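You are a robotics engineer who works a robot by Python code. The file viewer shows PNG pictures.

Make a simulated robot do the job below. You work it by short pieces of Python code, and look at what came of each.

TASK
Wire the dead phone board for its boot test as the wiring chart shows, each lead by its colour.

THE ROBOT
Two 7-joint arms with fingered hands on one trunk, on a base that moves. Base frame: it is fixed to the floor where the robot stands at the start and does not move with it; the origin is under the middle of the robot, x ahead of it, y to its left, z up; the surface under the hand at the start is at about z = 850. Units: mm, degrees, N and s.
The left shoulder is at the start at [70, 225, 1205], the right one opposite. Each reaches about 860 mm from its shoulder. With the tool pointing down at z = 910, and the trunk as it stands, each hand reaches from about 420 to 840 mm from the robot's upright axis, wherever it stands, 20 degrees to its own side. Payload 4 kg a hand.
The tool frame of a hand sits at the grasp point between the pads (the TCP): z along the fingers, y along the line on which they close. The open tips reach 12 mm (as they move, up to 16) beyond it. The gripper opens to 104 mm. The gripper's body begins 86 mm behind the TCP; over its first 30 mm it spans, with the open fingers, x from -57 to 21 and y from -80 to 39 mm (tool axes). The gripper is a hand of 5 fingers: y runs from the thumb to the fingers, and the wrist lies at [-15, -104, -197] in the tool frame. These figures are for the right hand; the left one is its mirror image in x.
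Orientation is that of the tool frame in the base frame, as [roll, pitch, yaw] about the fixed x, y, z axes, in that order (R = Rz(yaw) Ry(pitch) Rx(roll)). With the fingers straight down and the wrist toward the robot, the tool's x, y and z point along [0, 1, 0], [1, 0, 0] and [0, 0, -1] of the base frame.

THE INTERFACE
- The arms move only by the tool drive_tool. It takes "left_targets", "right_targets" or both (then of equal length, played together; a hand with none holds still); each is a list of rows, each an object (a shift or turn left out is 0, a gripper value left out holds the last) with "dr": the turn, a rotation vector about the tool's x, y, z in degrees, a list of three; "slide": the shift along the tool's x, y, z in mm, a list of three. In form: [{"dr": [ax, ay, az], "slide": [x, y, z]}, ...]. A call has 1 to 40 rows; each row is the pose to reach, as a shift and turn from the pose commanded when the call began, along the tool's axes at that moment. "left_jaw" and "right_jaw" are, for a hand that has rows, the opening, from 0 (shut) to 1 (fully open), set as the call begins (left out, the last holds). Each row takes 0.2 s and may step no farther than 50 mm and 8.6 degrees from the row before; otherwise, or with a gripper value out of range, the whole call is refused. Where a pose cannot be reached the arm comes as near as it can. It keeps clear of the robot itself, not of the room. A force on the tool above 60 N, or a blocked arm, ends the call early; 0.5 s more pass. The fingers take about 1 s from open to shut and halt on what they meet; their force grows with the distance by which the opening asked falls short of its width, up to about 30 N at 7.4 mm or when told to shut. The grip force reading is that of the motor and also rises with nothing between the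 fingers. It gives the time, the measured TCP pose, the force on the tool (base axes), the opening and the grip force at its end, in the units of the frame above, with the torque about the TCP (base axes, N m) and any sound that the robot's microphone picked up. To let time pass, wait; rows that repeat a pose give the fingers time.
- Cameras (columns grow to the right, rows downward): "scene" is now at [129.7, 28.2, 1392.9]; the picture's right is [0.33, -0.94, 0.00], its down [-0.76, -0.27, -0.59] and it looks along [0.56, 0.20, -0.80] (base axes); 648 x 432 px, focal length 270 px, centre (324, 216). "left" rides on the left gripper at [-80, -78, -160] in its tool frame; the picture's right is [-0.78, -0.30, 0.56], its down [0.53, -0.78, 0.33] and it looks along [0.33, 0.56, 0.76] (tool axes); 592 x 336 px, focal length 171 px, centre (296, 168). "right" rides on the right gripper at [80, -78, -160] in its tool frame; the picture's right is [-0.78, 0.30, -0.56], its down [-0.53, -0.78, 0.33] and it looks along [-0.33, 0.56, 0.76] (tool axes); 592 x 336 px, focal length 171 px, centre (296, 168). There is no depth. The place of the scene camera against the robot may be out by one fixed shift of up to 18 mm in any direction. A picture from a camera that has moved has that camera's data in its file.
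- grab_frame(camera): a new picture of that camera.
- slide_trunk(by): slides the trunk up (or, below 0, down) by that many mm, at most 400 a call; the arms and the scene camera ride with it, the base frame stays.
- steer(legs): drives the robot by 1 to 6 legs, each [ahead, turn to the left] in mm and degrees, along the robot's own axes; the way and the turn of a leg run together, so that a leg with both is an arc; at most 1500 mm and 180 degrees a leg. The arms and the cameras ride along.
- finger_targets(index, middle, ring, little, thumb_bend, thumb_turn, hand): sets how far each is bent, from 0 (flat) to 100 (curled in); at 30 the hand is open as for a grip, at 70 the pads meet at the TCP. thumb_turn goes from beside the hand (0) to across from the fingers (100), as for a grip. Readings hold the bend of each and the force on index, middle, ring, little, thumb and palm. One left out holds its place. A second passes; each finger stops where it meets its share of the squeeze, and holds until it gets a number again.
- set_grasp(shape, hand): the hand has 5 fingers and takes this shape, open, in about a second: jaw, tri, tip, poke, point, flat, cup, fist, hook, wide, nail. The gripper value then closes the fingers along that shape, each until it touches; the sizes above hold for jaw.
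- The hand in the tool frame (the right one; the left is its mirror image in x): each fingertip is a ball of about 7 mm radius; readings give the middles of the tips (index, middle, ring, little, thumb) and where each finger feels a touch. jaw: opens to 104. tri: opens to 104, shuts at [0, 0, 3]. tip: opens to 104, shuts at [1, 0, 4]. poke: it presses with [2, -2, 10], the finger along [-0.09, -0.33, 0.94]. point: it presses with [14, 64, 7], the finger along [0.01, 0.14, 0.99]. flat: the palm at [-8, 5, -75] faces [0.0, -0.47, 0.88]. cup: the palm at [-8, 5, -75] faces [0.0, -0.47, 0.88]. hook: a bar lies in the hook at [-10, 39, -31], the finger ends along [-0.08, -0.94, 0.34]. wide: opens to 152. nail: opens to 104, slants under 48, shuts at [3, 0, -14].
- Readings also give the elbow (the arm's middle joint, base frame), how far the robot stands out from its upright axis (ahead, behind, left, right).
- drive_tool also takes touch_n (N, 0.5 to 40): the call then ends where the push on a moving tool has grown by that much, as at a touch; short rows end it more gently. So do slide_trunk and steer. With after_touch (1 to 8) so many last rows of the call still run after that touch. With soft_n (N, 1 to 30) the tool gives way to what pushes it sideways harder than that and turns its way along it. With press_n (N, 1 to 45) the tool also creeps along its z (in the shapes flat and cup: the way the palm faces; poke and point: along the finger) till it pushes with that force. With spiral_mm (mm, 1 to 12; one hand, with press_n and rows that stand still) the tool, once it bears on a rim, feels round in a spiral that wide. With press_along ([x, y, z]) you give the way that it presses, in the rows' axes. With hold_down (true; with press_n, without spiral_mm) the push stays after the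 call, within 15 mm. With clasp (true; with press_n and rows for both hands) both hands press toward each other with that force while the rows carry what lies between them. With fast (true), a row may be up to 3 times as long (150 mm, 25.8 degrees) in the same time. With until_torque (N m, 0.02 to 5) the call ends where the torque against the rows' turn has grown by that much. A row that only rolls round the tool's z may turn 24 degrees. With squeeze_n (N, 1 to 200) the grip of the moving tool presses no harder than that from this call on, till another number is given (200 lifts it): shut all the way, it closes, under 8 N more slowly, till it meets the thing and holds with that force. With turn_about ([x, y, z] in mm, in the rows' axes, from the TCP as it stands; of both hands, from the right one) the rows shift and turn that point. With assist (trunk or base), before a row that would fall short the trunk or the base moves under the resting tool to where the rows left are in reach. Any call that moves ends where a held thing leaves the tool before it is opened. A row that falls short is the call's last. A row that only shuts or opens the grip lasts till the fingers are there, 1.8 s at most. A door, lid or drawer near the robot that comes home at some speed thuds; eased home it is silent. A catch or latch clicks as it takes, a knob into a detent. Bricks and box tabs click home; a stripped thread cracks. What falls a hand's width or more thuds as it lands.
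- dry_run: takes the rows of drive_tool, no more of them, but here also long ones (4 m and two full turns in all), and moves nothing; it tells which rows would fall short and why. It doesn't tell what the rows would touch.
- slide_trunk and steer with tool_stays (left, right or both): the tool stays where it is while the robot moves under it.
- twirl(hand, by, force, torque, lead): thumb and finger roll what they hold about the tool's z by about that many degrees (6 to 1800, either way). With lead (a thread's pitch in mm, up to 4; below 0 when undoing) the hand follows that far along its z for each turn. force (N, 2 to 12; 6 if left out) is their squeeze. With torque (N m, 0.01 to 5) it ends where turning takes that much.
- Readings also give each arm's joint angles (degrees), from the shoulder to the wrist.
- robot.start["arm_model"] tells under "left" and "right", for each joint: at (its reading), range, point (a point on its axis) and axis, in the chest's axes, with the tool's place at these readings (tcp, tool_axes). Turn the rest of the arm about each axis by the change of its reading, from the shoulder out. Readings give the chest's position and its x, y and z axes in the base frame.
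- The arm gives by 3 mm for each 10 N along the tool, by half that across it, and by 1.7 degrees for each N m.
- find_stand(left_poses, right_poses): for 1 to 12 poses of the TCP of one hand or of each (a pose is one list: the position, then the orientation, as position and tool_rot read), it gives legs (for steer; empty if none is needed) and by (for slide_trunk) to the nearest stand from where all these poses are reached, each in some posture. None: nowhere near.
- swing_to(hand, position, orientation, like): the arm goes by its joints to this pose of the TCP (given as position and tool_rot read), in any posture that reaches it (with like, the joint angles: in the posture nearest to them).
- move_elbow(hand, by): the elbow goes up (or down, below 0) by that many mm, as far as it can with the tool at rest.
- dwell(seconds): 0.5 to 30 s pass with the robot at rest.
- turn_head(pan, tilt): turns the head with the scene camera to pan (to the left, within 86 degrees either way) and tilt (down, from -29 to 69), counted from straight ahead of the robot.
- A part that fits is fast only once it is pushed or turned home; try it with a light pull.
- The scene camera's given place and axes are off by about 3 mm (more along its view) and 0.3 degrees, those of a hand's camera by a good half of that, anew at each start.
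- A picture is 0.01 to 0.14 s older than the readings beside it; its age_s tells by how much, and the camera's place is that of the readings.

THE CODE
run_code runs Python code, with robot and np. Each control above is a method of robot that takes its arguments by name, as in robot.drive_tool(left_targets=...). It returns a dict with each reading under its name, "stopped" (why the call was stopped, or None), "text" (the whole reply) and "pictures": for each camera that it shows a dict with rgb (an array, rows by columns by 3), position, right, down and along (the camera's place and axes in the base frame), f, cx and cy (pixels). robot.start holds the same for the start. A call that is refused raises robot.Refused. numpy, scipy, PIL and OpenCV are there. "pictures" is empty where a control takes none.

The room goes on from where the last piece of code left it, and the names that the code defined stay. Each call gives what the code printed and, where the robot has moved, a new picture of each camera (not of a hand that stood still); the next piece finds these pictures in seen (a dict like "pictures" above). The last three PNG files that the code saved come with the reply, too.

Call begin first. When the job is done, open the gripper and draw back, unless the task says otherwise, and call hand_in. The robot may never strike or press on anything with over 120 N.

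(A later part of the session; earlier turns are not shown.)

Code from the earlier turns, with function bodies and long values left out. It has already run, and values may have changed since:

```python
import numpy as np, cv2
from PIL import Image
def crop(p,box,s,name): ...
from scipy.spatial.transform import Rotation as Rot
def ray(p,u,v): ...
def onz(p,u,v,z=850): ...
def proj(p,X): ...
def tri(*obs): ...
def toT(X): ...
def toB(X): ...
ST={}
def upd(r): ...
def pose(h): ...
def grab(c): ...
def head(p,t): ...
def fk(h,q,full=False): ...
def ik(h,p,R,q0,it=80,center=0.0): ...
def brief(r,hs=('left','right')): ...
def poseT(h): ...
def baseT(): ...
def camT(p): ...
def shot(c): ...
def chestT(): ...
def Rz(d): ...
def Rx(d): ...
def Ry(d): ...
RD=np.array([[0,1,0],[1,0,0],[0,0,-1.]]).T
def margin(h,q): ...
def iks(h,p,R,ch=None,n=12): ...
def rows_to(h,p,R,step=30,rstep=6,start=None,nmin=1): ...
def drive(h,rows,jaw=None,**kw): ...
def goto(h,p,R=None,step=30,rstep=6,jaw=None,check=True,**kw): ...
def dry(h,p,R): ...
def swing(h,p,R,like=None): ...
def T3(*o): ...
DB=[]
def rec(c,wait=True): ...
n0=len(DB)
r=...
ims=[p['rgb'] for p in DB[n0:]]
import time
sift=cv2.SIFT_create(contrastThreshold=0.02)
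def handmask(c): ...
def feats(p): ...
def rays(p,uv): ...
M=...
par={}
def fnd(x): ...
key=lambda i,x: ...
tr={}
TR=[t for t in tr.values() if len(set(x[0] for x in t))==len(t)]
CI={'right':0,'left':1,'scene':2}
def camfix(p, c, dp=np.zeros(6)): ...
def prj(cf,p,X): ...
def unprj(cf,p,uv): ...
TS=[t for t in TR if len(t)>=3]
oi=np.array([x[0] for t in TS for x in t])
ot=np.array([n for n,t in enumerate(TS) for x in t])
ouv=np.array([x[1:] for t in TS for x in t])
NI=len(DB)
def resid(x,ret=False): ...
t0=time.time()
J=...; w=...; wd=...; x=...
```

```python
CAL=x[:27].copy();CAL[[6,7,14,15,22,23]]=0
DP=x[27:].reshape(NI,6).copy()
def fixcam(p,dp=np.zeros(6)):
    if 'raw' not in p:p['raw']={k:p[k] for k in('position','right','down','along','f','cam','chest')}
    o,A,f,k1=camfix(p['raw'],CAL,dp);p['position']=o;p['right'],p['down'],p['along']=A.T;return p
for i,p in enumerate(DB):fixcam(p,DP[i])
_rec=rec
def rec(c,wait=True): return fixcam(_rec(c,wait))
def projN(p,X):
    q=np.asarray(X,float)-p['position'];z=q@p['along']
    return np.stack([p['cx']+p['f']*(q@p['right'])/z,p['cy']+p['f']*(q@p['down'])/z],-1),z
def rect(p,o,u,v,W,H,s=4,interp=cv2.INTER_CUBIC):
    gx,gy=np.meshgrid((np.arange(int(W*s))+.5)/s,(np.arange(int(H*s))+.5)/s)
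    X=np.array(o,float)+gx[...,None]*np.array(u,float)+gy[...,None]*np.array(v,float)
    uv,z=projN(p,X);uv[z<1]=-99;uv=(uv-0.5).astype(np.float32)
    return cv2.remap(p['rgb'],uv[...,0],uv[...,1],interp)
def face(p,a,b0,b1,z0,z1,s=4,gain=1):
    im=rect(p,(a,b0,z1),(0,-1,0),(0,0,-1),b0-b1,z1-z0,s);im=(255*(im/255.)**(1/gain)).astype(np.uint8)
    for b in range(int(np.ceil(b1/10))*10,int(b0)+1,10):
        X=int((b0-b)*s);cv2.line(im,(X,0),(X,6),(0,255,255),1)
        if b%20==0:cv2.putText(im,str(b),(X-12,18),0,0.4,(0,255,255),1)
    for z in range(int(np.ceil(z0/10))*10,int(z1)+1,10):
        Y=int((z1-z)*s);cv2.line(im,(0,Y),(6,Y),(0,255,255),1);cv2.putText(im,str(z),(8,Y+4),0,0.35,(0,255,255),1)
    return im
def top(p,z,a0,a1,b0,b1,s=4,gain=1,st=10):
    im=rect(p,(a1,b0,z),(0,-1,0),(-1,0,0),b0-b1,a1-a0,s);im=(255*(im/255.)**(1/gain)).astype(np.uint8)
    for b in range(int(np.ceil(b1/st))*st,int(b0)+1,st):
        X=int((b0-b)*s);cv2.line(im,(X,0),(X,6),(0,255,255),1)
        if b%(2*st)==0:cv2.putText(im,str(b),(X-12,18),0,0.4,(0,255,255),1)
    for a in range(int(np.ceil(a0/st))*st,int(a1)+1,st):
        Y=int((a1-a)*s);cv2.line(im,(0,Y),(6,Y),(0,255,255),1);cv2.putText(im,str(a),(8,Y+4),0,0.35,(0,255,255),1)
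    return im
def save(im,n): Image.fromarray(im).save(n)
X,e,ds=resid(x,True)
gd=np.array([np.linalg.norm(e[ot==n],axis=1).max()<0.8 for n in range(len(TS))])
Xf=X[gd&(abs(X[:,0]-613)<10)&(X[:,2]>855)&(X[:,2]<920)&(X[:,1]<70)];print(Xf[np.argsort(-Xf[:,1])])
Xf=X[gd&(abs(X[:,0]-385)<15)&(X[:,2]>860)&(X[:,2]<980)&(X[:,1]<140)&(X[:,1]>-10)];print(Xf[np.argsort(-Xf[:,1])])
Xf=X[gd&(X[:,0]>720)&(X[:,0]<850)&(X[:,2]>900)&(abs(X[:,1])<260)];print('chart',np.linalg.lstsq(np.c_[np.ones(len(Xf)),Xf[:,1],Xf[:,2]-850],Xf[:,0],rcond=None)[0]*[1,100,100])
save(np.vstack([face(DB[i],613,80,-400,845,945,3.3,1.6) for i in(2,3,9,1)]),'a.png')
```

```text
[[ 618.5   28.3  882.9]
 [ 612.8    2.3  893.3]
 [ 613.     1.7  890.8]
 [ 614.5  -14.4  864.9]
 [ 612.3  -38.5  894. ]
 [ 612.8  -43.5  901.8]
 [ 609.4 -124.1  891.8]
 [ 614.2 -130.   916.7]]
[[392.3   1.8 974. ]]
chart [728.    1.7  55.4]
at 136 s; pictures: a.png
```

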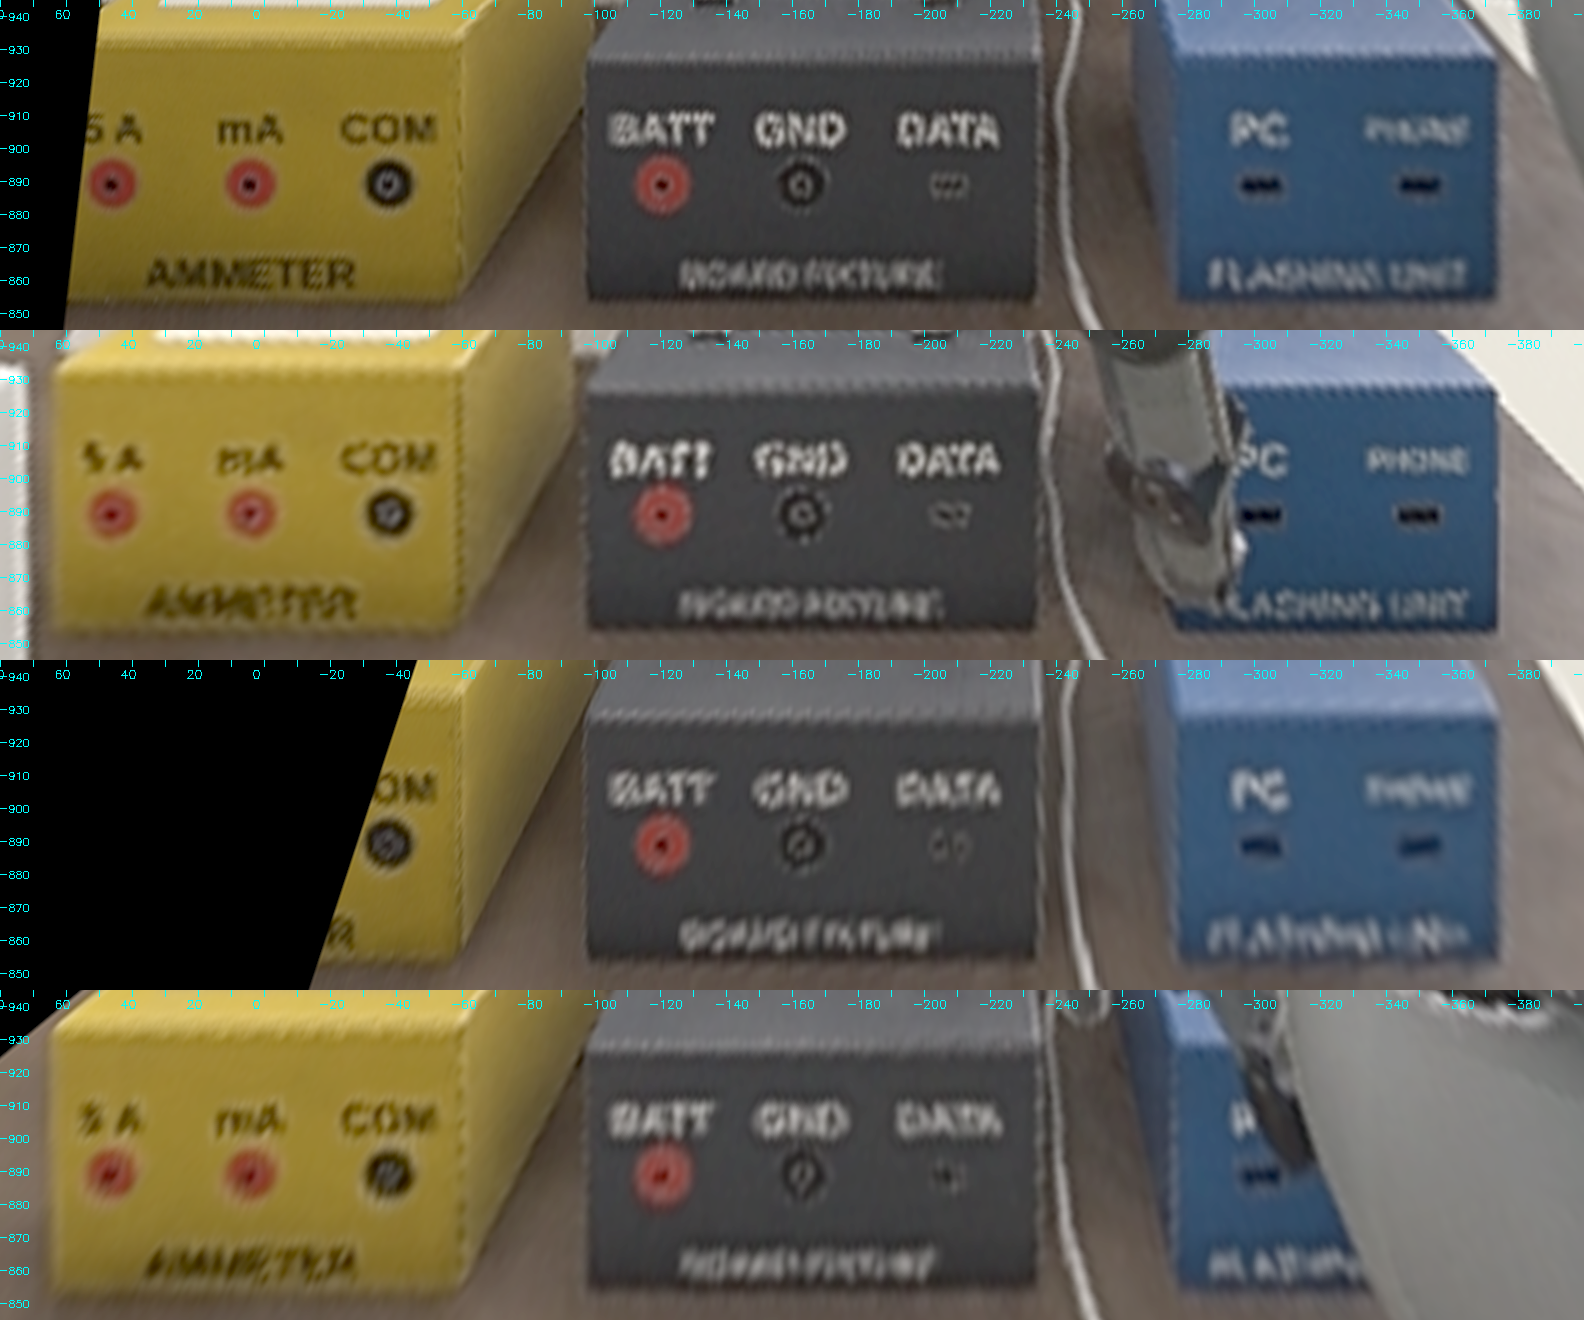

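```python
save(np.vstack([top(DB[i],860,310,470,60,-440,3,1.2) for i in(10,4,0)]),'a.png')
save(np.hstack([face(DB[i],385,150,-20,845,990,3,1.2) for i in(8,16,17)]),'b.png')
save(np.hstack([top(DB[i],978,370,570,150,-20,3,1.0) for i in(0,7,18)]),'c.png')
```

```text
at 136 s; pictures: a.png, b.png, c.png
```

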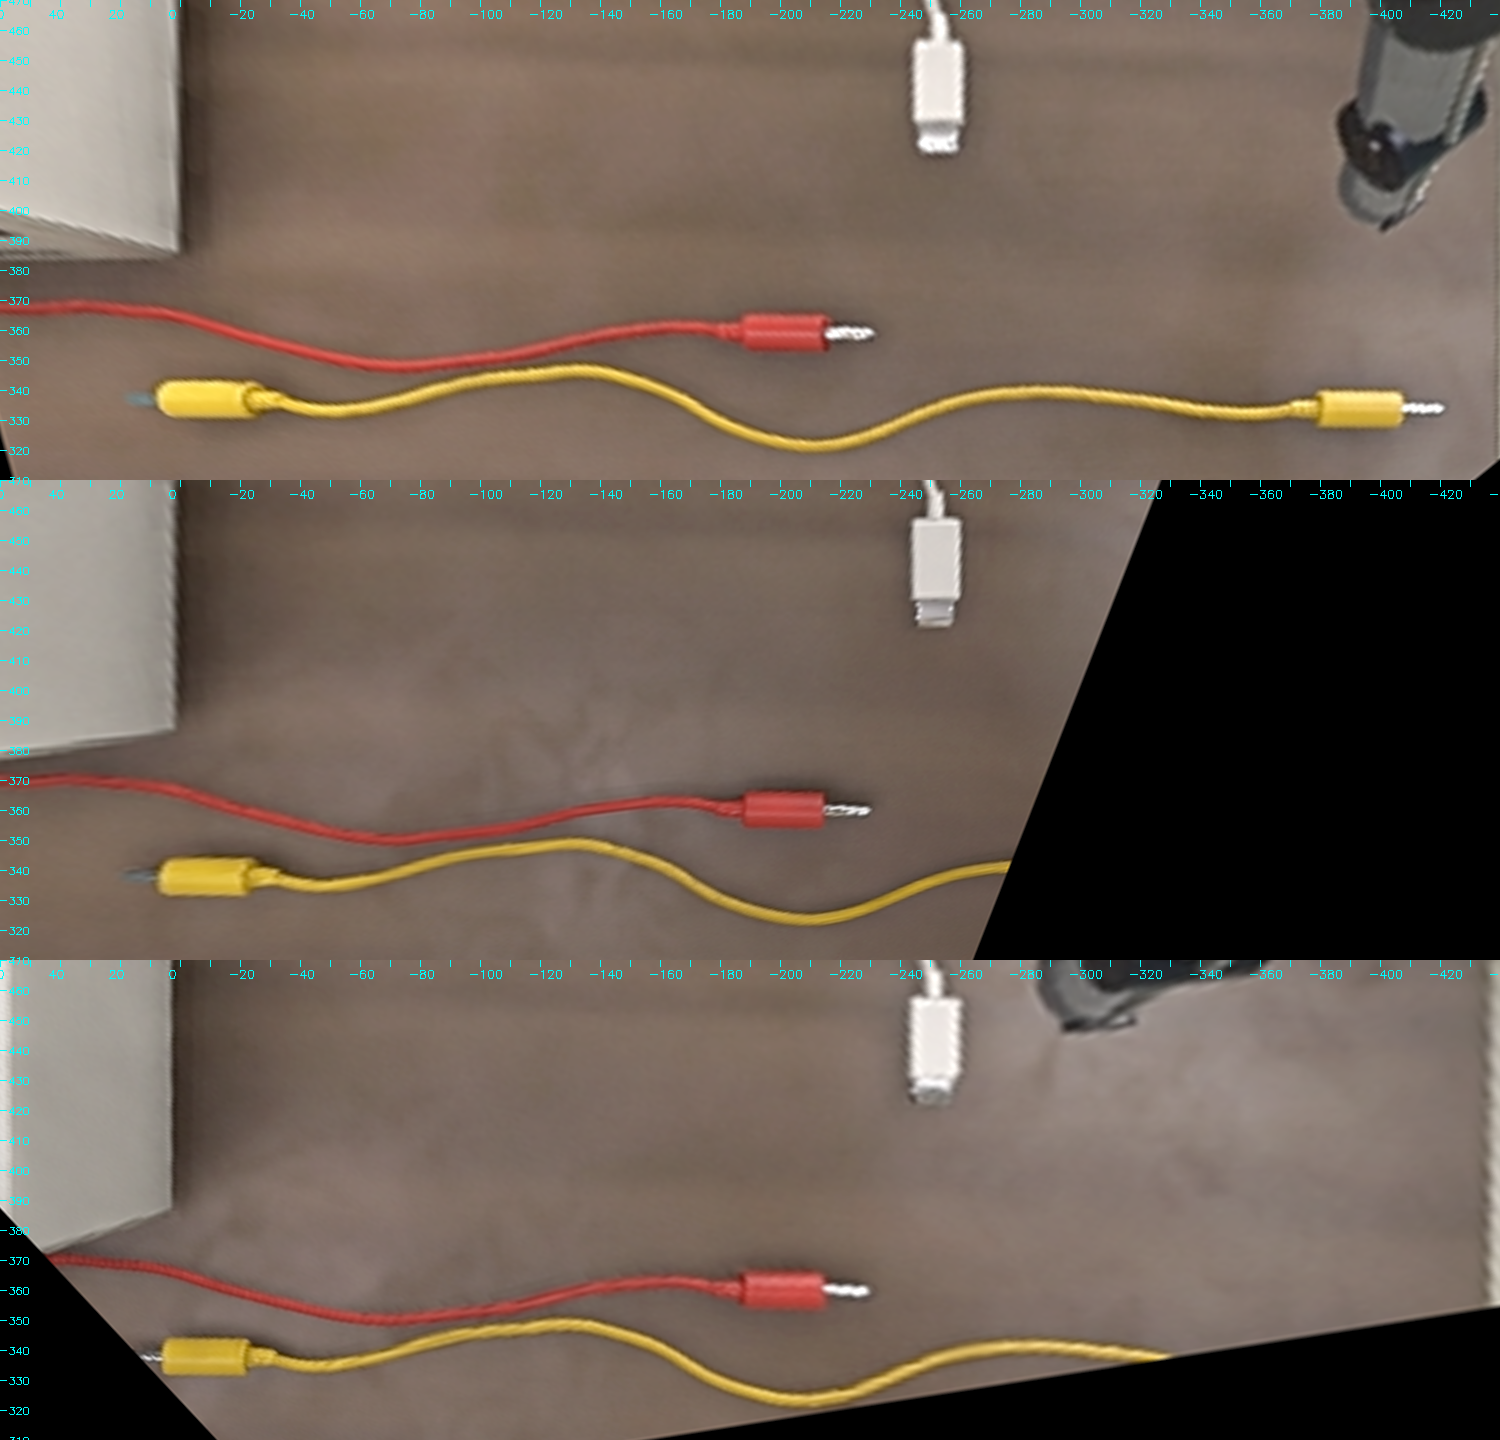

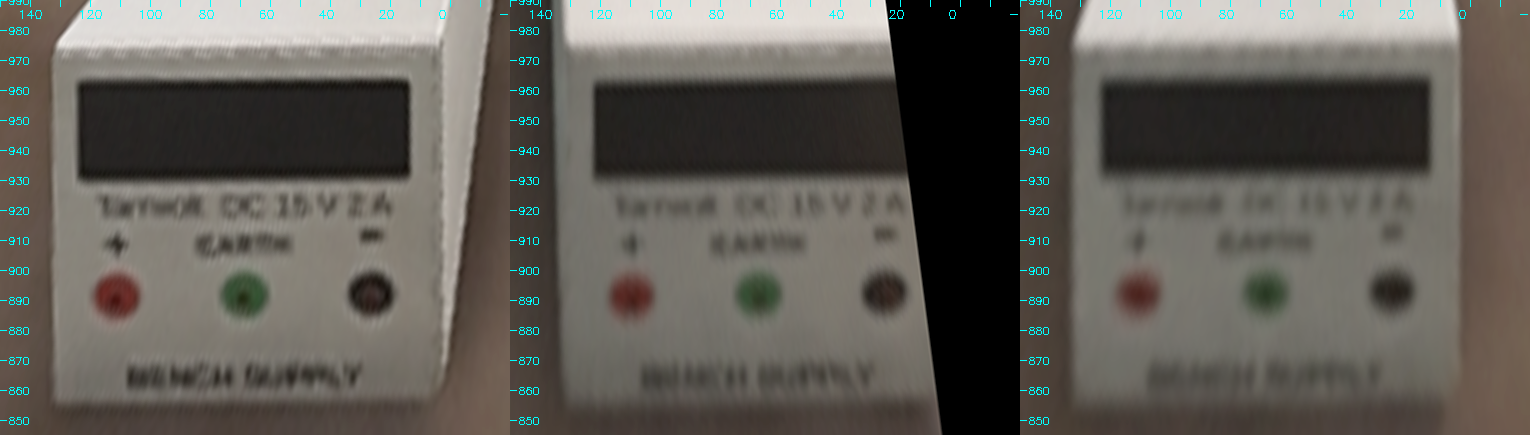

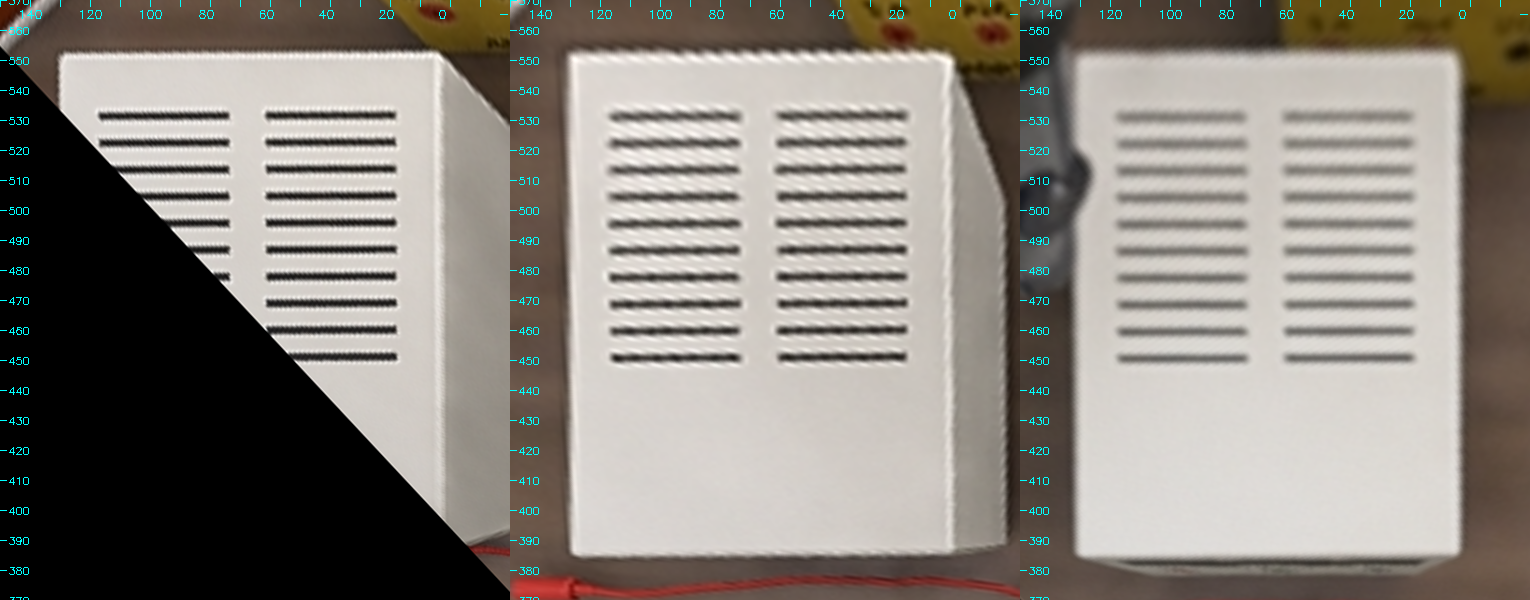

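```python
goto('left',(400,450,1200),RD)
goto('right',(380,-480,1000),Rz(20)@RD,jaw=0.10)
head(-22,15);BG=rec('scene')
goto('right',(400,-400,1150),Rz(20)@RD)
HP=[]
c0=np.array([400,-120,1300.])
for R in [RD,Rz(45)@RD,Rz(90)@RD,Rz(125)@RD,Ry(-40)@Rz(90)@RD,Rx(45)@Rz(90)@RD,Ry(25)@Rz(60)@RD,Ry(-45)@RD,Ry(-30)@Rz(-45)@RD,Ry(-30)@Rz(-80)@RD]:
    goto('right',c0+R@[0,0,60],R);HP.append(rec('scene'))
print(ST['right_fingertips'],ST['right_finger_gap'])
ims=[p['rgb'] for p in HP+[BG,BG]]
save(np.vstack([np.hstack(ims[i:i+3]) for i in range(0,12,3)]),'a.png')
```

```text
goto right stop None err [-0.1  0.9 -5.2] 0.3
goto right stop None err [1.3 0.6 3.3] 0.5
[[0.4, 12.3, 3.8], [-8.2, -2.7, -46.6], [-24.6, -7.3, -55.6], [-36.0, -8.0, -62.0], [0.1, -12.1, 3.4]] 9.3
at 174 s; pictures: scene, right, left, a.png
```

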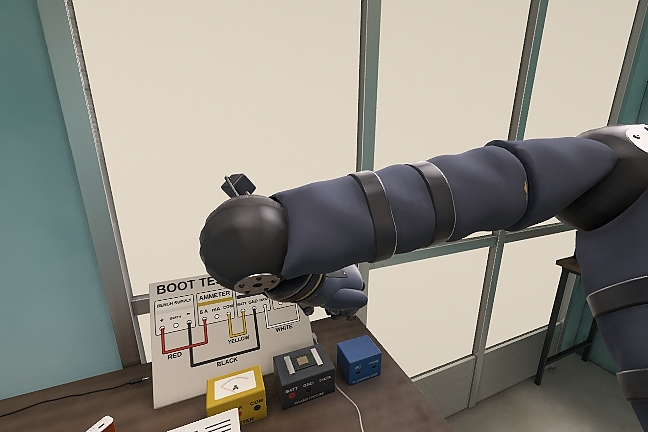

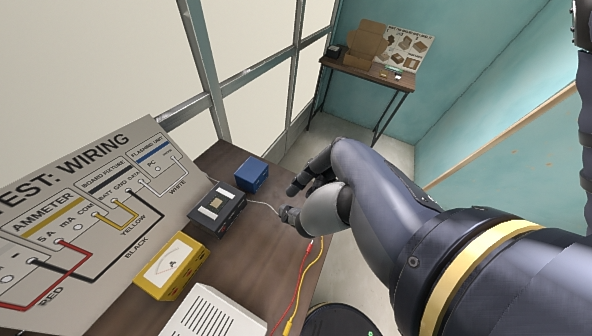

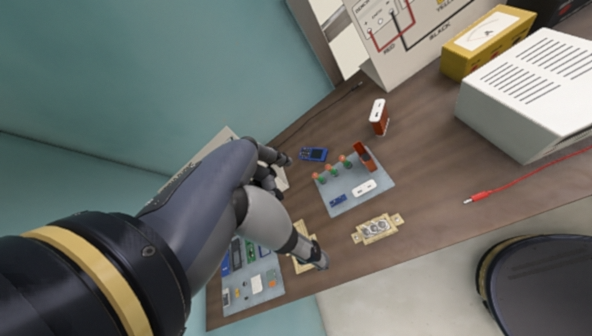

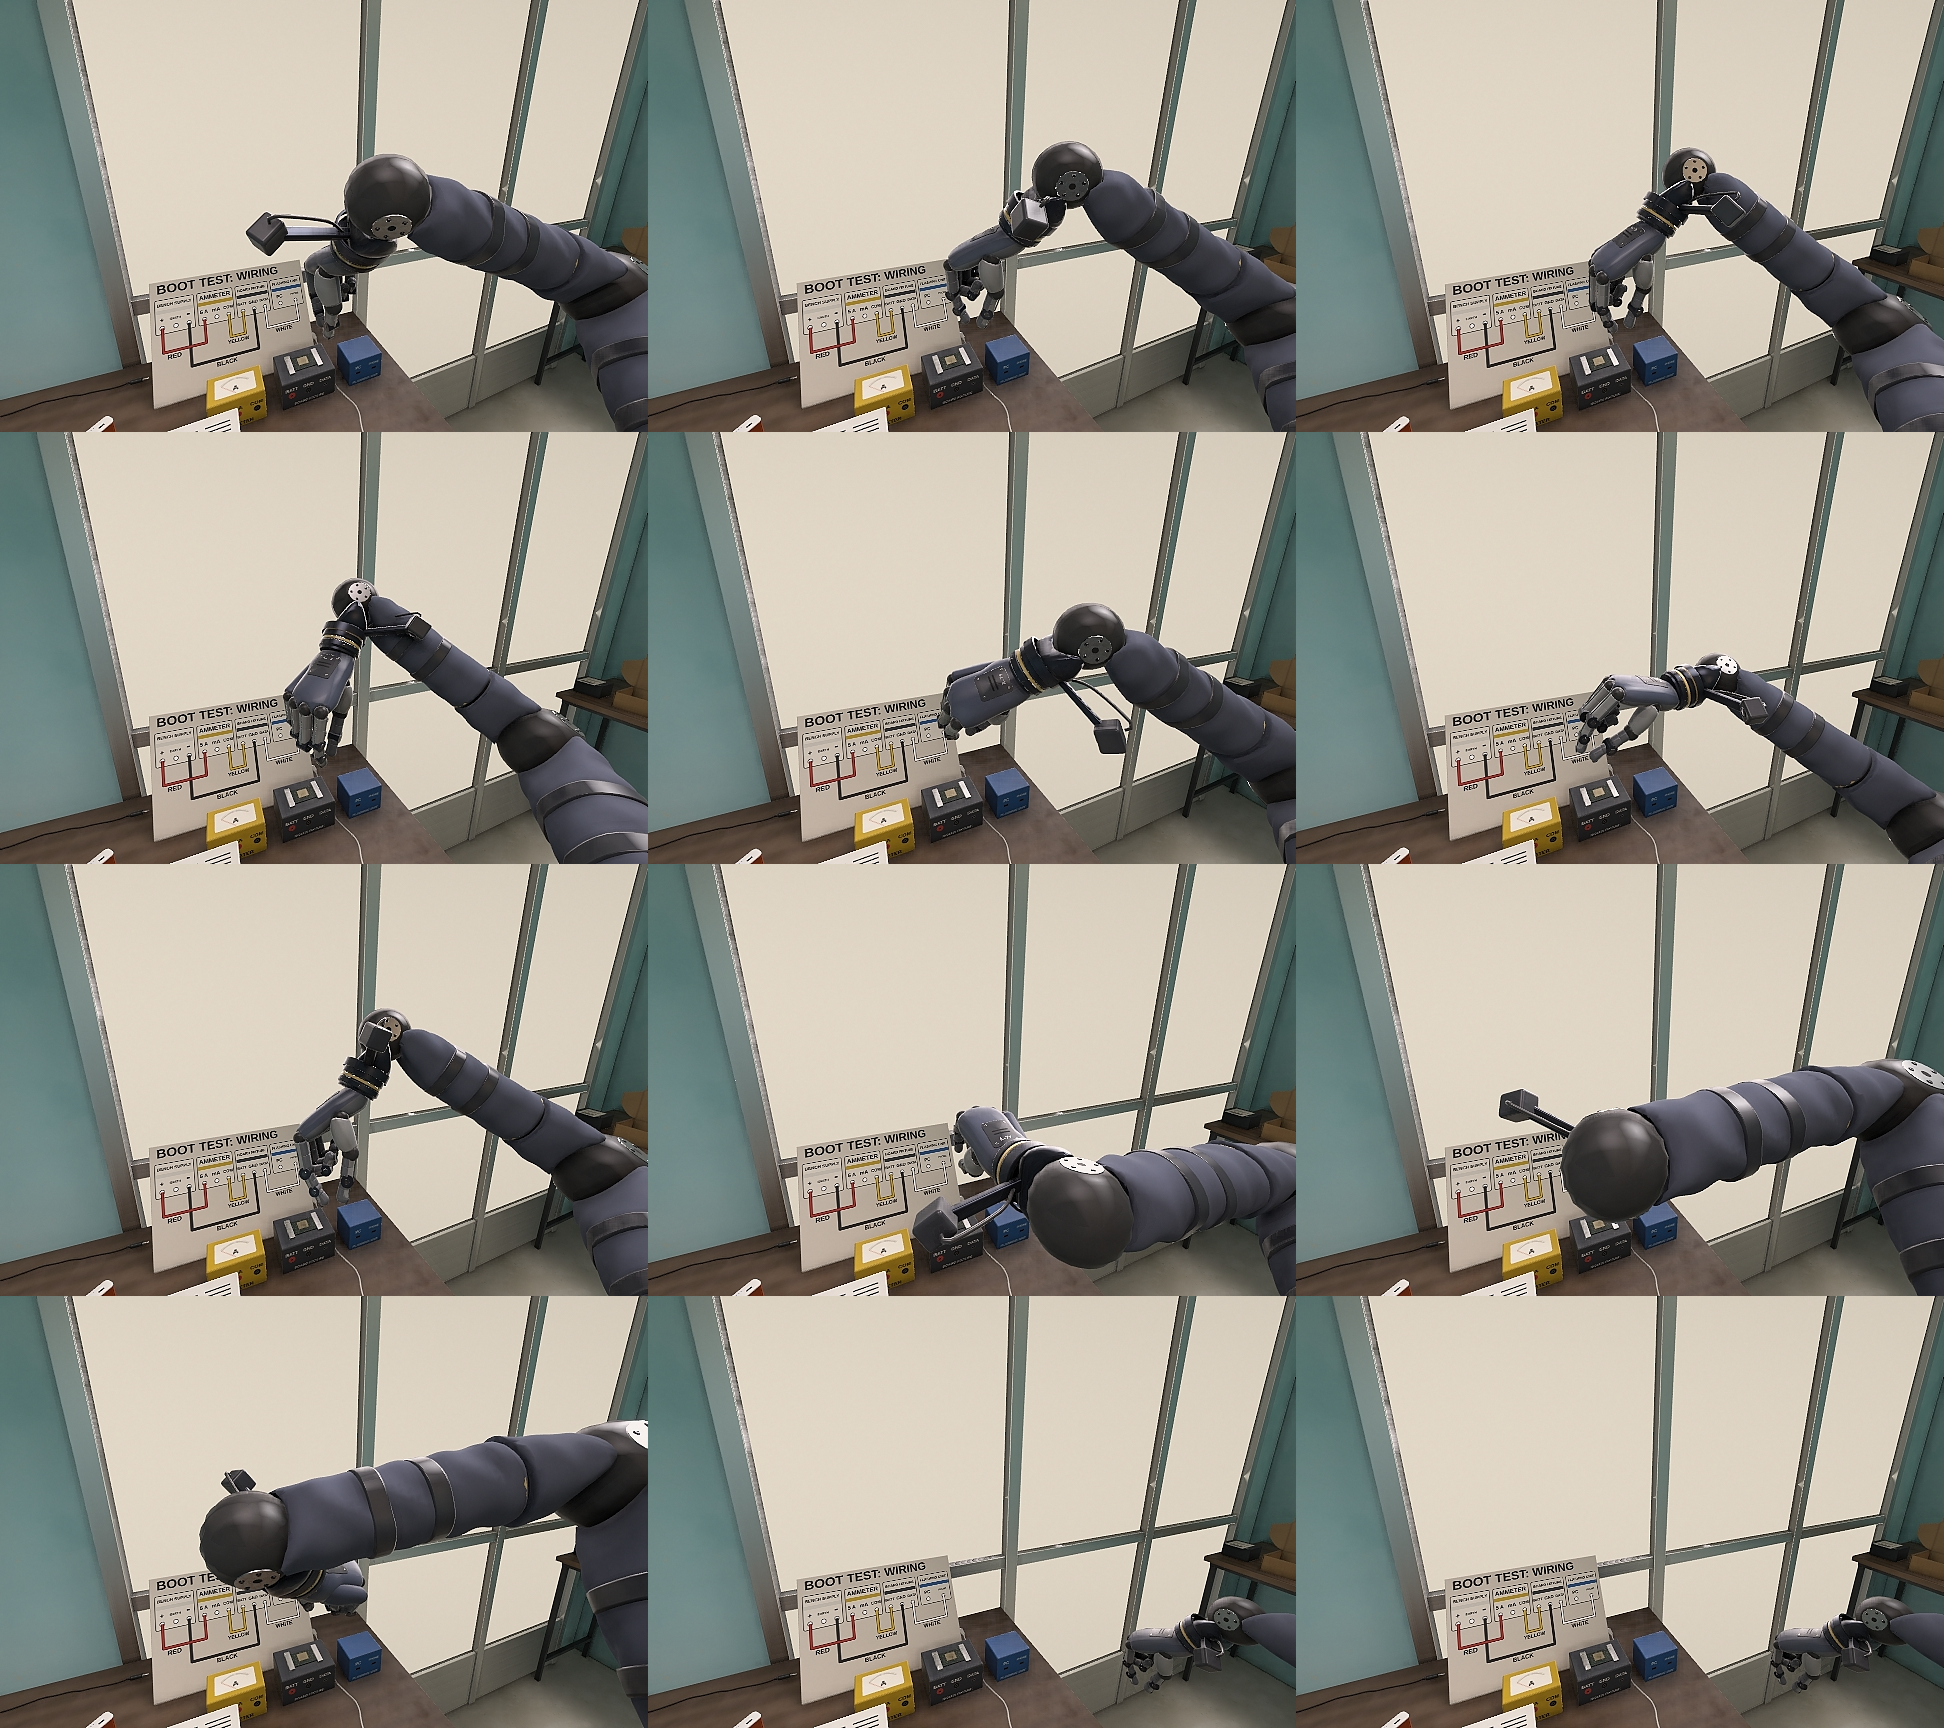

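```python
goto('right',(400,-120,1300),Rz(20)@RD)
head(-8,5)
RB0=Rz(90)@RD
HQ=[]
c0=np.array([340,-10,1450.])
Rh=Rx(90)@RB0
for R in [Rh,Ry(30)@Rh,Ry(60)@Rh,Ry(90)@Rh,Ry(120)@Rh,Rz(35)@Ry(60)@Rh,Rz(50)@Rh,Ry(-30)@Rh,Ry(-60)@Rh,Ry(-90)@Rh,Ry(-120)@Rh,Rz(30)@Ry(-60)@Rh]:
    if len(HQ)==7: goto('right',c0+Rh@[0,0,60],Rh)
    goto('right',c0+R@[0,0,60],R);HQ.append(rec('scene'))
ims=[p['rgb'][20:320,150:600] for p in HQ]
save(np.vstack([np.hstack(ims[i:i+4]) for i in range(0,12,4)]),'a.png')
```

```text
goto right stop None err [ 2.6 -0.4 -1.2] 6.7
goto right stop None err [ 5.   1.7 -3.2] 31.6
at 212 s; pictures: scene, right, a.png
```

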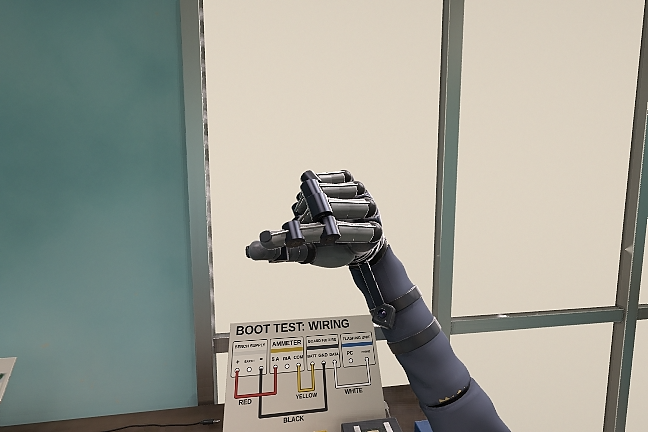

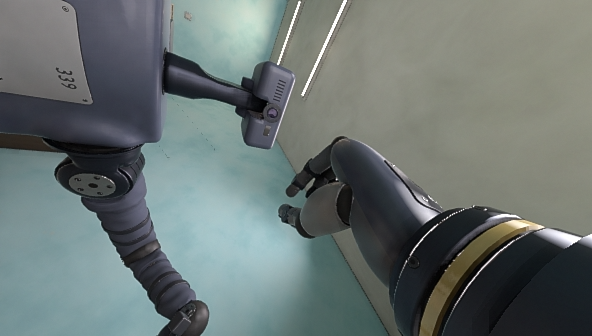

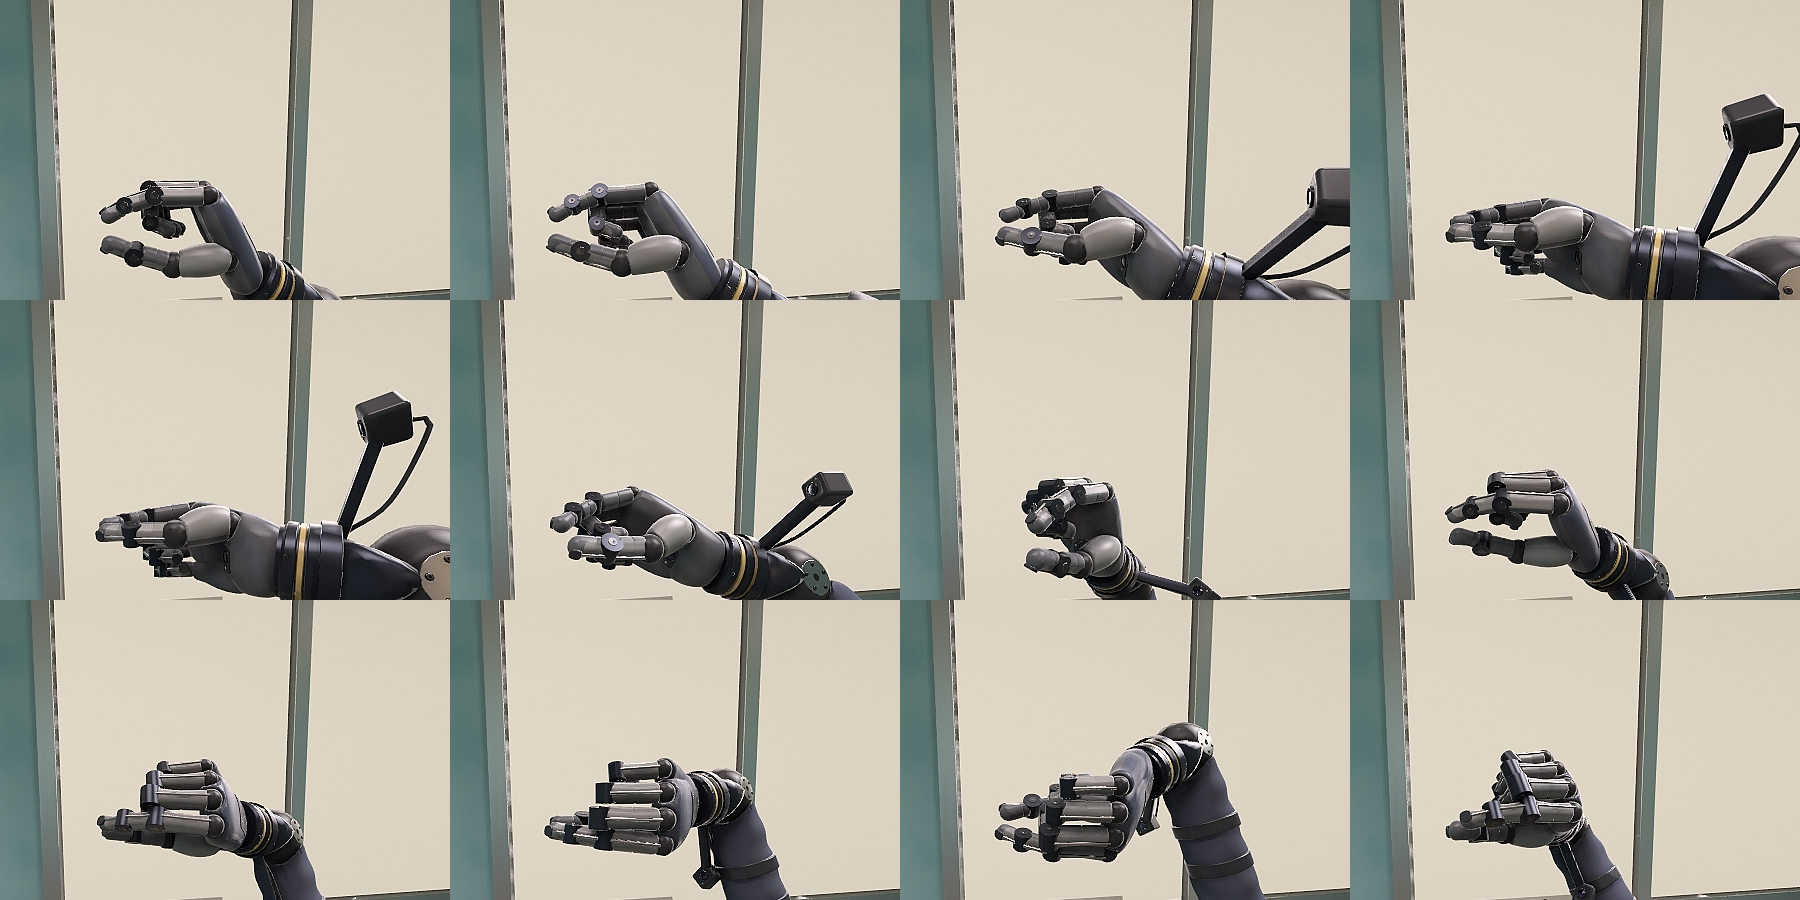

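```python
goto('right',(380,-150,1350),Rx(45)@RB0)
goto('right',(400,-300,1150),Rz(45)@RD)
head(0,50)
vs=3.0
g=np.stack(np.meshgrid(np.arange(-75,135,vs),np.arange(-160,70,vs),np.arange(-250,25,vs),indexing='ij'),-1);G=g.reshape(-1,3)
keep=np.ones(len(G),bool)
for p in HQ+HP:
    im=p['rgb'].astype(int);bg=(im[...,0]>185)&(im[...,1]>175)&(im[...,0]-im[...,2]>12)&(im[...,2]>150)
    bg=cv2.morphologyEx(bg.astype(np.uint8),cv2.MORPH_OPEN,np.ones((3,3)))>0
    bg|=cv2.morphologyEx(((im[...,1]-im[...,0]>20)&(im[...,1]>80)).astype(np.uint8),cv2.MORPH_OPEN,np.ones((3,3)))>0
    t,R=p['tools']['right'];uv,z=projN(p,G@R.T+t);u=np.floor(uv).astype(int)
    ok=(z>10)&(u[:,0]>=0)&(u[:,0]<648)&(u[:,1]>=0)&(u[:,1]<432)
    idx=np.where(ok)[0];keep[idx[bg[u[ok,1],u[ok,0]]]]=False
from scipy import ndimage as ndi
V=keep.reshape(g.shape[:3]);print(V.sum())
import matplotlib;matplotlib.use('Agg');import matplotlib.pyplot as plt
K=G[keep]
fig,ax=plt.subplots(1,3,figsize=(18,8))
for a_,(i,j,k) in zip(ax,[(0,2,1),(1,2,0),(0,1,2)]):
    o=np.argsort(K[:,k]);a_.scatter(K[o,i],K[o,j],c=K[o,k],s=12,marker='s');a_.set_aspect('equal');a_.grid();a_.set_xlabel('xyz'[i]);a_.set_ylabel('xyz'[j])
plt.tight_layout();plt.savefig('a.png')
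```

```text
goto right stop None err [-2.6 -0.9 -1.3] 0.2
24573
Traceback (most recent call last):
  File "code19", line 17, in <module>
    import matplotlib;matplotlib.use('Agg');import matplotlib.pyplot as plt
    ^^^^^^^^^^^^^^^^^
ModuleNotFoundError: No module named 'matplotlib'
at 220 s; pictures: scene, right
```

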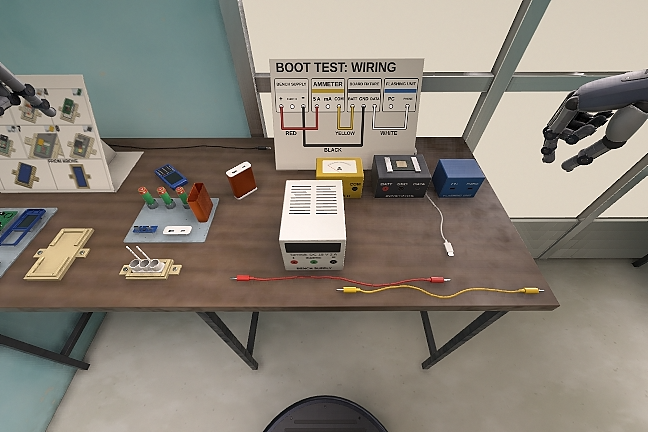

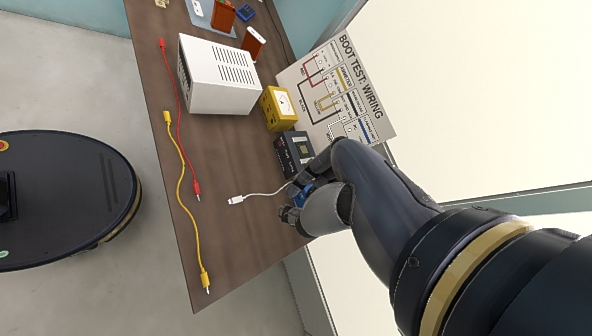

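```python
def scat(K,i,j,k,lo,hi,s=3):
    im=np.full((int((hi[j]-lo[j])*s),int((hi[i]-lo[i])*s),3),255,np.uint8)
    o=np.argsort(K[:,k]);col=cv2.applyColorMap(((K[o,k]-lo[k])/(hi[k]-lo[k])*255).clip(0,255).astype(np.uint8)[:,None],cv2.COLORMAP_JET)[:,0]
    for q,c in zip(K[o],col):
        u=int((q[i]-lo[i])*s);v=int((q[j]-lo[j])*s);im[max(0,v-4):v+5,max(0,u-4):u+5]=c
    for t in range(-260,1300,20):
        if lo[i]<t<hi[i]:u=int((t-lo[i])*s);im[::3,u]=0;cv2.putText(im,str(t),(u-12,12),0,0.4,(0,0,0),1)
        if lo[j]<t<hi[j]:v=int((t-lo[j])*s);im[v,::3]=0;cv2.putText(im,str(t),(2,v),0,0.4,(0,0,0),1)
    return im
K=G[keep];lo=(-80,-165,-255);hi=(140,75,25)
save(np.hstack([scat(K,0,2,1,lo,hi),scat(K,1,2,0,lo,hi)]),'a.png')
```

```text
at 220 s; pictures: a.png
```

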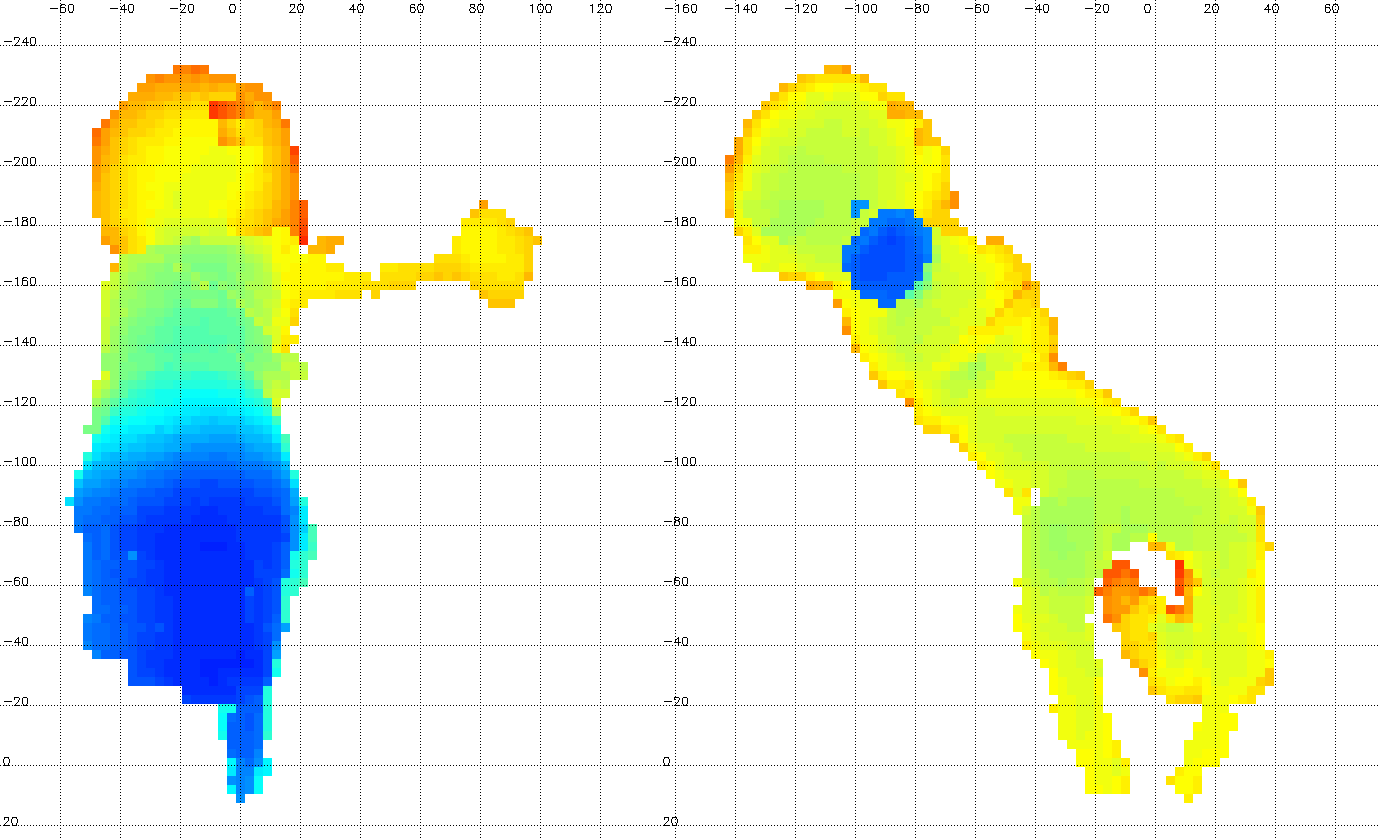

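```python
lab,nl=ndi.label(V);V2=lab==np.argmax(np.bincount(lab.ravel())[1:])+1
surf=V2&~ndi.binary_erosion(V2);HR=g[surf]
HAND={'right':HR,'left':HR*[-1,1,1]}
print(len(HR))
ZT=853.
OBS=dict(sup=[384,554,2,132,ZT,978],amm=[613,690,-59,64,ZT,933],fix=[613,712,-234,-98,ZT,935],fla=[613,700,-374,-276,ZT,929])
def boxd(Pn,b):
    lo=np.array(b[0::2]);hi=np.array(b[1::2]);q=np.maximum(lo-Pn,Pn-hi)
    return np.linalg.norm(np.maximum(q,0),axis=1)+np.minimum(q.max(1),0)
def clear(h,p,R,obs=None,skip=-8,det=False):
    Hh=HAND[h];Hh=Hh[Hh[:,2]<skip];Pn=Hh@R.T+p
    d={k:boxd(Pn,b).min()-2.5 for k,b in (obs or OBS).items()};d['tab']=Pn[:,2].min()-ZT-2.5
    return {k:round(float(v),1) for k,v in d.items()} if det else min(d.values())
def Rplug(h,psi,phi=0,yaw=0):
    # pin along +a; psi>0: pin on the index side, psi<0: on the little-finger side; psi=+-90: fingers straight down
    s=1 if h=='right' else -1
    base=Rz(-90*s*np.sign(psi))@RD
    return Rz(yaw)@Rx(phi)@Ry(-(90-abs(psi)))@base
GP=np.array([0,0,4.])
def cmap(h,sock,obs=None):
    phis=range(-75,76,15);print(h,'phi  ',' '.join('%4d'%f for f in phis))
    for psi in(-30,-45,-60,-75,-90,90,75,60,45,30):
        row=[]
        for phi in phis:
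            R=Rplug(h,psi,phi);row.append(min(clear(h,np.array(sock)-[d,0,0]-R@GP,R,obs) for d in(14,32)))
        print('psi %4d   '%psi,' '.join('%4d'%v for v in row))
S5A=(613,46.3,889.)
cmap('right',S5A);cmap('left',S5A)
```

```text
7125
right phi    -75  -60  -45  -30  -15    0   15   30   45   60   75
psi  -30     -63  -64  -63  -64  -62  -60  -57  -53  -48  -52  -78
psi  -45     -51  -51  -51  -51  -48  -45  -44  -41  -36  -27  -68
psi  -60     -37  -38  -37  -35  -32  -32  -31  -28  -24  -16  -60
psi  -75     -20  -20  -19  -18  -18  -18  -17  -15  -14  -18  -55
psi  -90       0    0    0   -7  -12  -12  -13  -18  -20  -36  -55
psi   90     -55  -26  -28  -26  -26  -26  -24  -20  -17  -11  -10
psi   75     -57  -43  -42  -41  -40  -38  -33  -30  -27  -21  -19
psi   60     -64  -58  -56  -52  -49  -44  -43  -40  -35  -33  -31
psi   45     -73  -64  -64  -64  -64  -60  -56  -49  -43  -42  -40
psi   30     -85  -64  -64  -64  -64  -64  -64  -64  -62  -54  -49
left phi    -75  -60  -45  -30  -15    0   15   30   45   60   75
psi  -30     -78  -63  -64  -64  -64  -63  -60  -58  -55  -49  -40
psi  -45     -68  -51  -52  -53  -51  -49  -46  -45  -43  -35  -26
psi  -60     -60  -35  -37  -38  -37  -34  -33  -31  -31  -23  -15
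psi  -75     -55  -17  -18  -20  -20  -19  -18  -18  -21  -26  -26
psi  -90     -55   -6   -9  -13  -13  -14  -22  -24  -33  -37  -39
psi   90     -26  -26  -28  -28  -26  -26  -26  -26  -25  -43  -55
psi   75     -39  -40  -41  -44  -42  -41  -40  -38  -36  -38  -57
psi   60     -43  -49  -55  -56  -56  -55  -53  -48  -44  -42  -64
psi   45     -63  -64  -64  -64  -64  -64  -63  -57  -53  -50  -73
psi   30     -64  -64  -64  -64  -64  -64  -64  -64  -62  -59  -85
at 220 s; pictures: none, as the robot has not moved
```

```python
for da,db in[(-40,0),(-30,30),(0,45)]:
    o=dict(OBS);o['sup']=list(np.array(OBS['sup'])+[da,da,db,db,0,0]);print(da,db);cmap('right',S5A,o)
print('COM');cmap('right',(613,-37.6,889));
print('BATT');cmap('right',(613,-120.3,889))
print('plus');cmap('right',(384,110,892))
```

```text
-40 0
right phi    -75  -60  -45  -30  -15    0   15   30   45   60   75
psi  -30     -44  -45  -43  -41  -41  -39  -35  -31  -35  -52  -78
psi  -45     -27  -28  -26  -23  -21  -21  -21  -17  -15  -27  -68
psi  -60      -6   -5   -4   -2   -1   -3   -3    0   -2  -10  -60
psi  -75       5    9    5   -4   -6   -7   -7   -8  -14  -18  -55
psi  -90       5    2    0   -7  -12  -12  -13  -18  -20  -36  -55
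psi   90     -55    2    1    0    0    0    0   -3   -3   -6   -9
psi   75     -57  -14  -14  -14  -14  -14  -14  -14   -6    0    1
psi   60     -64  -31  -32  -33  -33  -31  -31  -31  -22  -12  -12
psi   45     -73  -45  -47  -48  -49  -47  -47  -46  -40  -29  -25
psi   30     -85  -53  -53  -56  -59  -60  -60  -58  -57  -53  -48
-30 30
right phi    -75  -60  -45  -30  -15    0   15   30   45   60   75
psi  -30     -56  -53  -48  -44  -40  -36  -31  -25  -35  -52  -78
psi  -45     -40  -36  -33  -30  -29  -26  -21  -14   -6  -27  -68
psi  -60     -17  -15  -13  -11  -10   -9   -7   -1   -2  -10  -60
psi  -75      -1    9    5   -4   -6   -7   -7   -8  -14  -18  -55
psi  -90       5    2    0   -7  -12  -12  -13  -18  -20  -36  -55
psi   90     -55   -2   -2   -2   -2    0    0   -3   -3   -6   -9
psi   75     -57  -24  -24  -24  -21  -19  -12   -2    4    6    4
psi   60     -64  -43  -43  -43  -40  -33  -25  -14   -5   -3   -2
psi   45     -73  -55  -59  -61  -58  -49  -41  -30  -16  -13  -14
psi   30     -85  -57  -63  -64  -64  -63  -59  -50  -39  -26  -24
0 45
right phi    -75  -60  -45  -30  -15    0   15   30   45   60   75
psi  -30     -64  -63  -59  -55  -48  -39  -27  -20  -35  -52  -78
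psi  -45     -63  -59  -55  -51  -44  -33  -23  -13   -8  -27  -68
psi  -60     -43  -40  -38  -35  -31  -28  -17   -7   -2  -10  -60
psi  -75     -20  -20  -19  -18  -17  -12  -10   -8  -14  -18  -55
psi  -90       0    0    0   -7  -12  -12  -13  -18  -20  -36  -55
psi   90     -55  -32  -31  -23  -17  -11   -4   -3   -3   -6   -9
psi   75     -57  -54  -49  -35  -28  -20  -12   -2    3    6    4
psi   60     -64  -64  -64  -51  -39  -31  -25  -13   -5    4    2
psi   45     -73  -64  -64  -64  -56  -44  -33  -20  -12   -2   -3
psi   30     -85  -63  -64  -64  -64  -64  -52  -41  -29  -16  -20
COM
right phi    -75  -60  -45  -30  -15    0   15   30   45   60   75
psi  -30     -50  -42  -35  -25  -13    0    4  -14  -35  -52  -78
psi  -45     -53  -43  -36  -28  -16    0    6   11    0  -27  -68
psi  -60     -44  -39  -34  -27  -15   -1    0    0   -1  -10  -60
psi  -75     -26  -26  -21  -15  -14   -7   -7   -7   -7  -11  -55
psi  -90     -39  -37  -33  -24  -22  -14  -13  -14  -18  -36  -55
psi   90     -55  -32  -31  -20   -8    0    0    0   -3   -6   -9
psi   75     -57  -53  -53  -35  -17   -5    6    6    6    6    4
psi   60     -64  -64  -64  -51  -32  -14    2   10   10   10    2
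psi   45     -73  -59  -64  -64  -49  -30  -14    5   13    7    1
psi   30     -85  -53  -63  -64  -64  -51  -34  -17    2    1   -1
BATT
right phi    -75  -60  -45  -30  -15    0   15   30   45   60   75
psi  -30       1    8   17   20   20   20    8  -14  -35  -52  -78
psi  -45      -4    6    7   13   11    8   10   10    0  -27  -68
psi  -60     -12   -7   -2    2    0   -2    0    0   -3  -10  -60
psi  -75     -20  -19  -10   -7   -8   -9   -8   -9  -14  -19  -55
psi  -90     -35  -27  -16  -11  -14  -15  -15  -18  -22  -36  -55
psi   90     -55  -23  -23  -14    0    0   -2   -3   -3   -6   -9
psi   75     -57  -59  -58  -28    3    6    6    6    6    6    4
psi   60     -64  -64  -64  -37   -6   10   10   10   10   10    2
psi   45     -73  -53  -64  -61  -23    8   15   15   13    7    1
psi   30     -85  -54  -55  -52  -40  -20    8    6    4    1   -1
plus
right phi    -75  -60  -45  -30  -15    0   15   30   45   60   75
psi  -30       4   11   20   20   20   20   11  -11  -32  -49  -75
psi  -45       6   15   16   13    8    6    6    6    2  -24  -65
psi  -60       7   13    6    1   -3  -10  -10  -10  -10  -10  -57
psi  -75       8    6    0   -7  -14  -19  -26  -26  -26  -26  -52
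psi  -90       3    0   -3  -11  -24  -28  -33  -39  -39  -40  -52
psi   90     -52    2    0   -3   -6   -9   -9   -9  -12  -12  -12
psi   75     -54    2    8    9    8    6    6    6    6    6    6
psi   60     -61  -10   12   12   12   11   10   10   10   10    5
psi   45     -70  -28   16   16   16   15   15   15   15   10    4
psi   30     -82  -50  -14   20   17   14   11    9    7    4    1
at 220 s; pictures: none, as the robot has not moved
```

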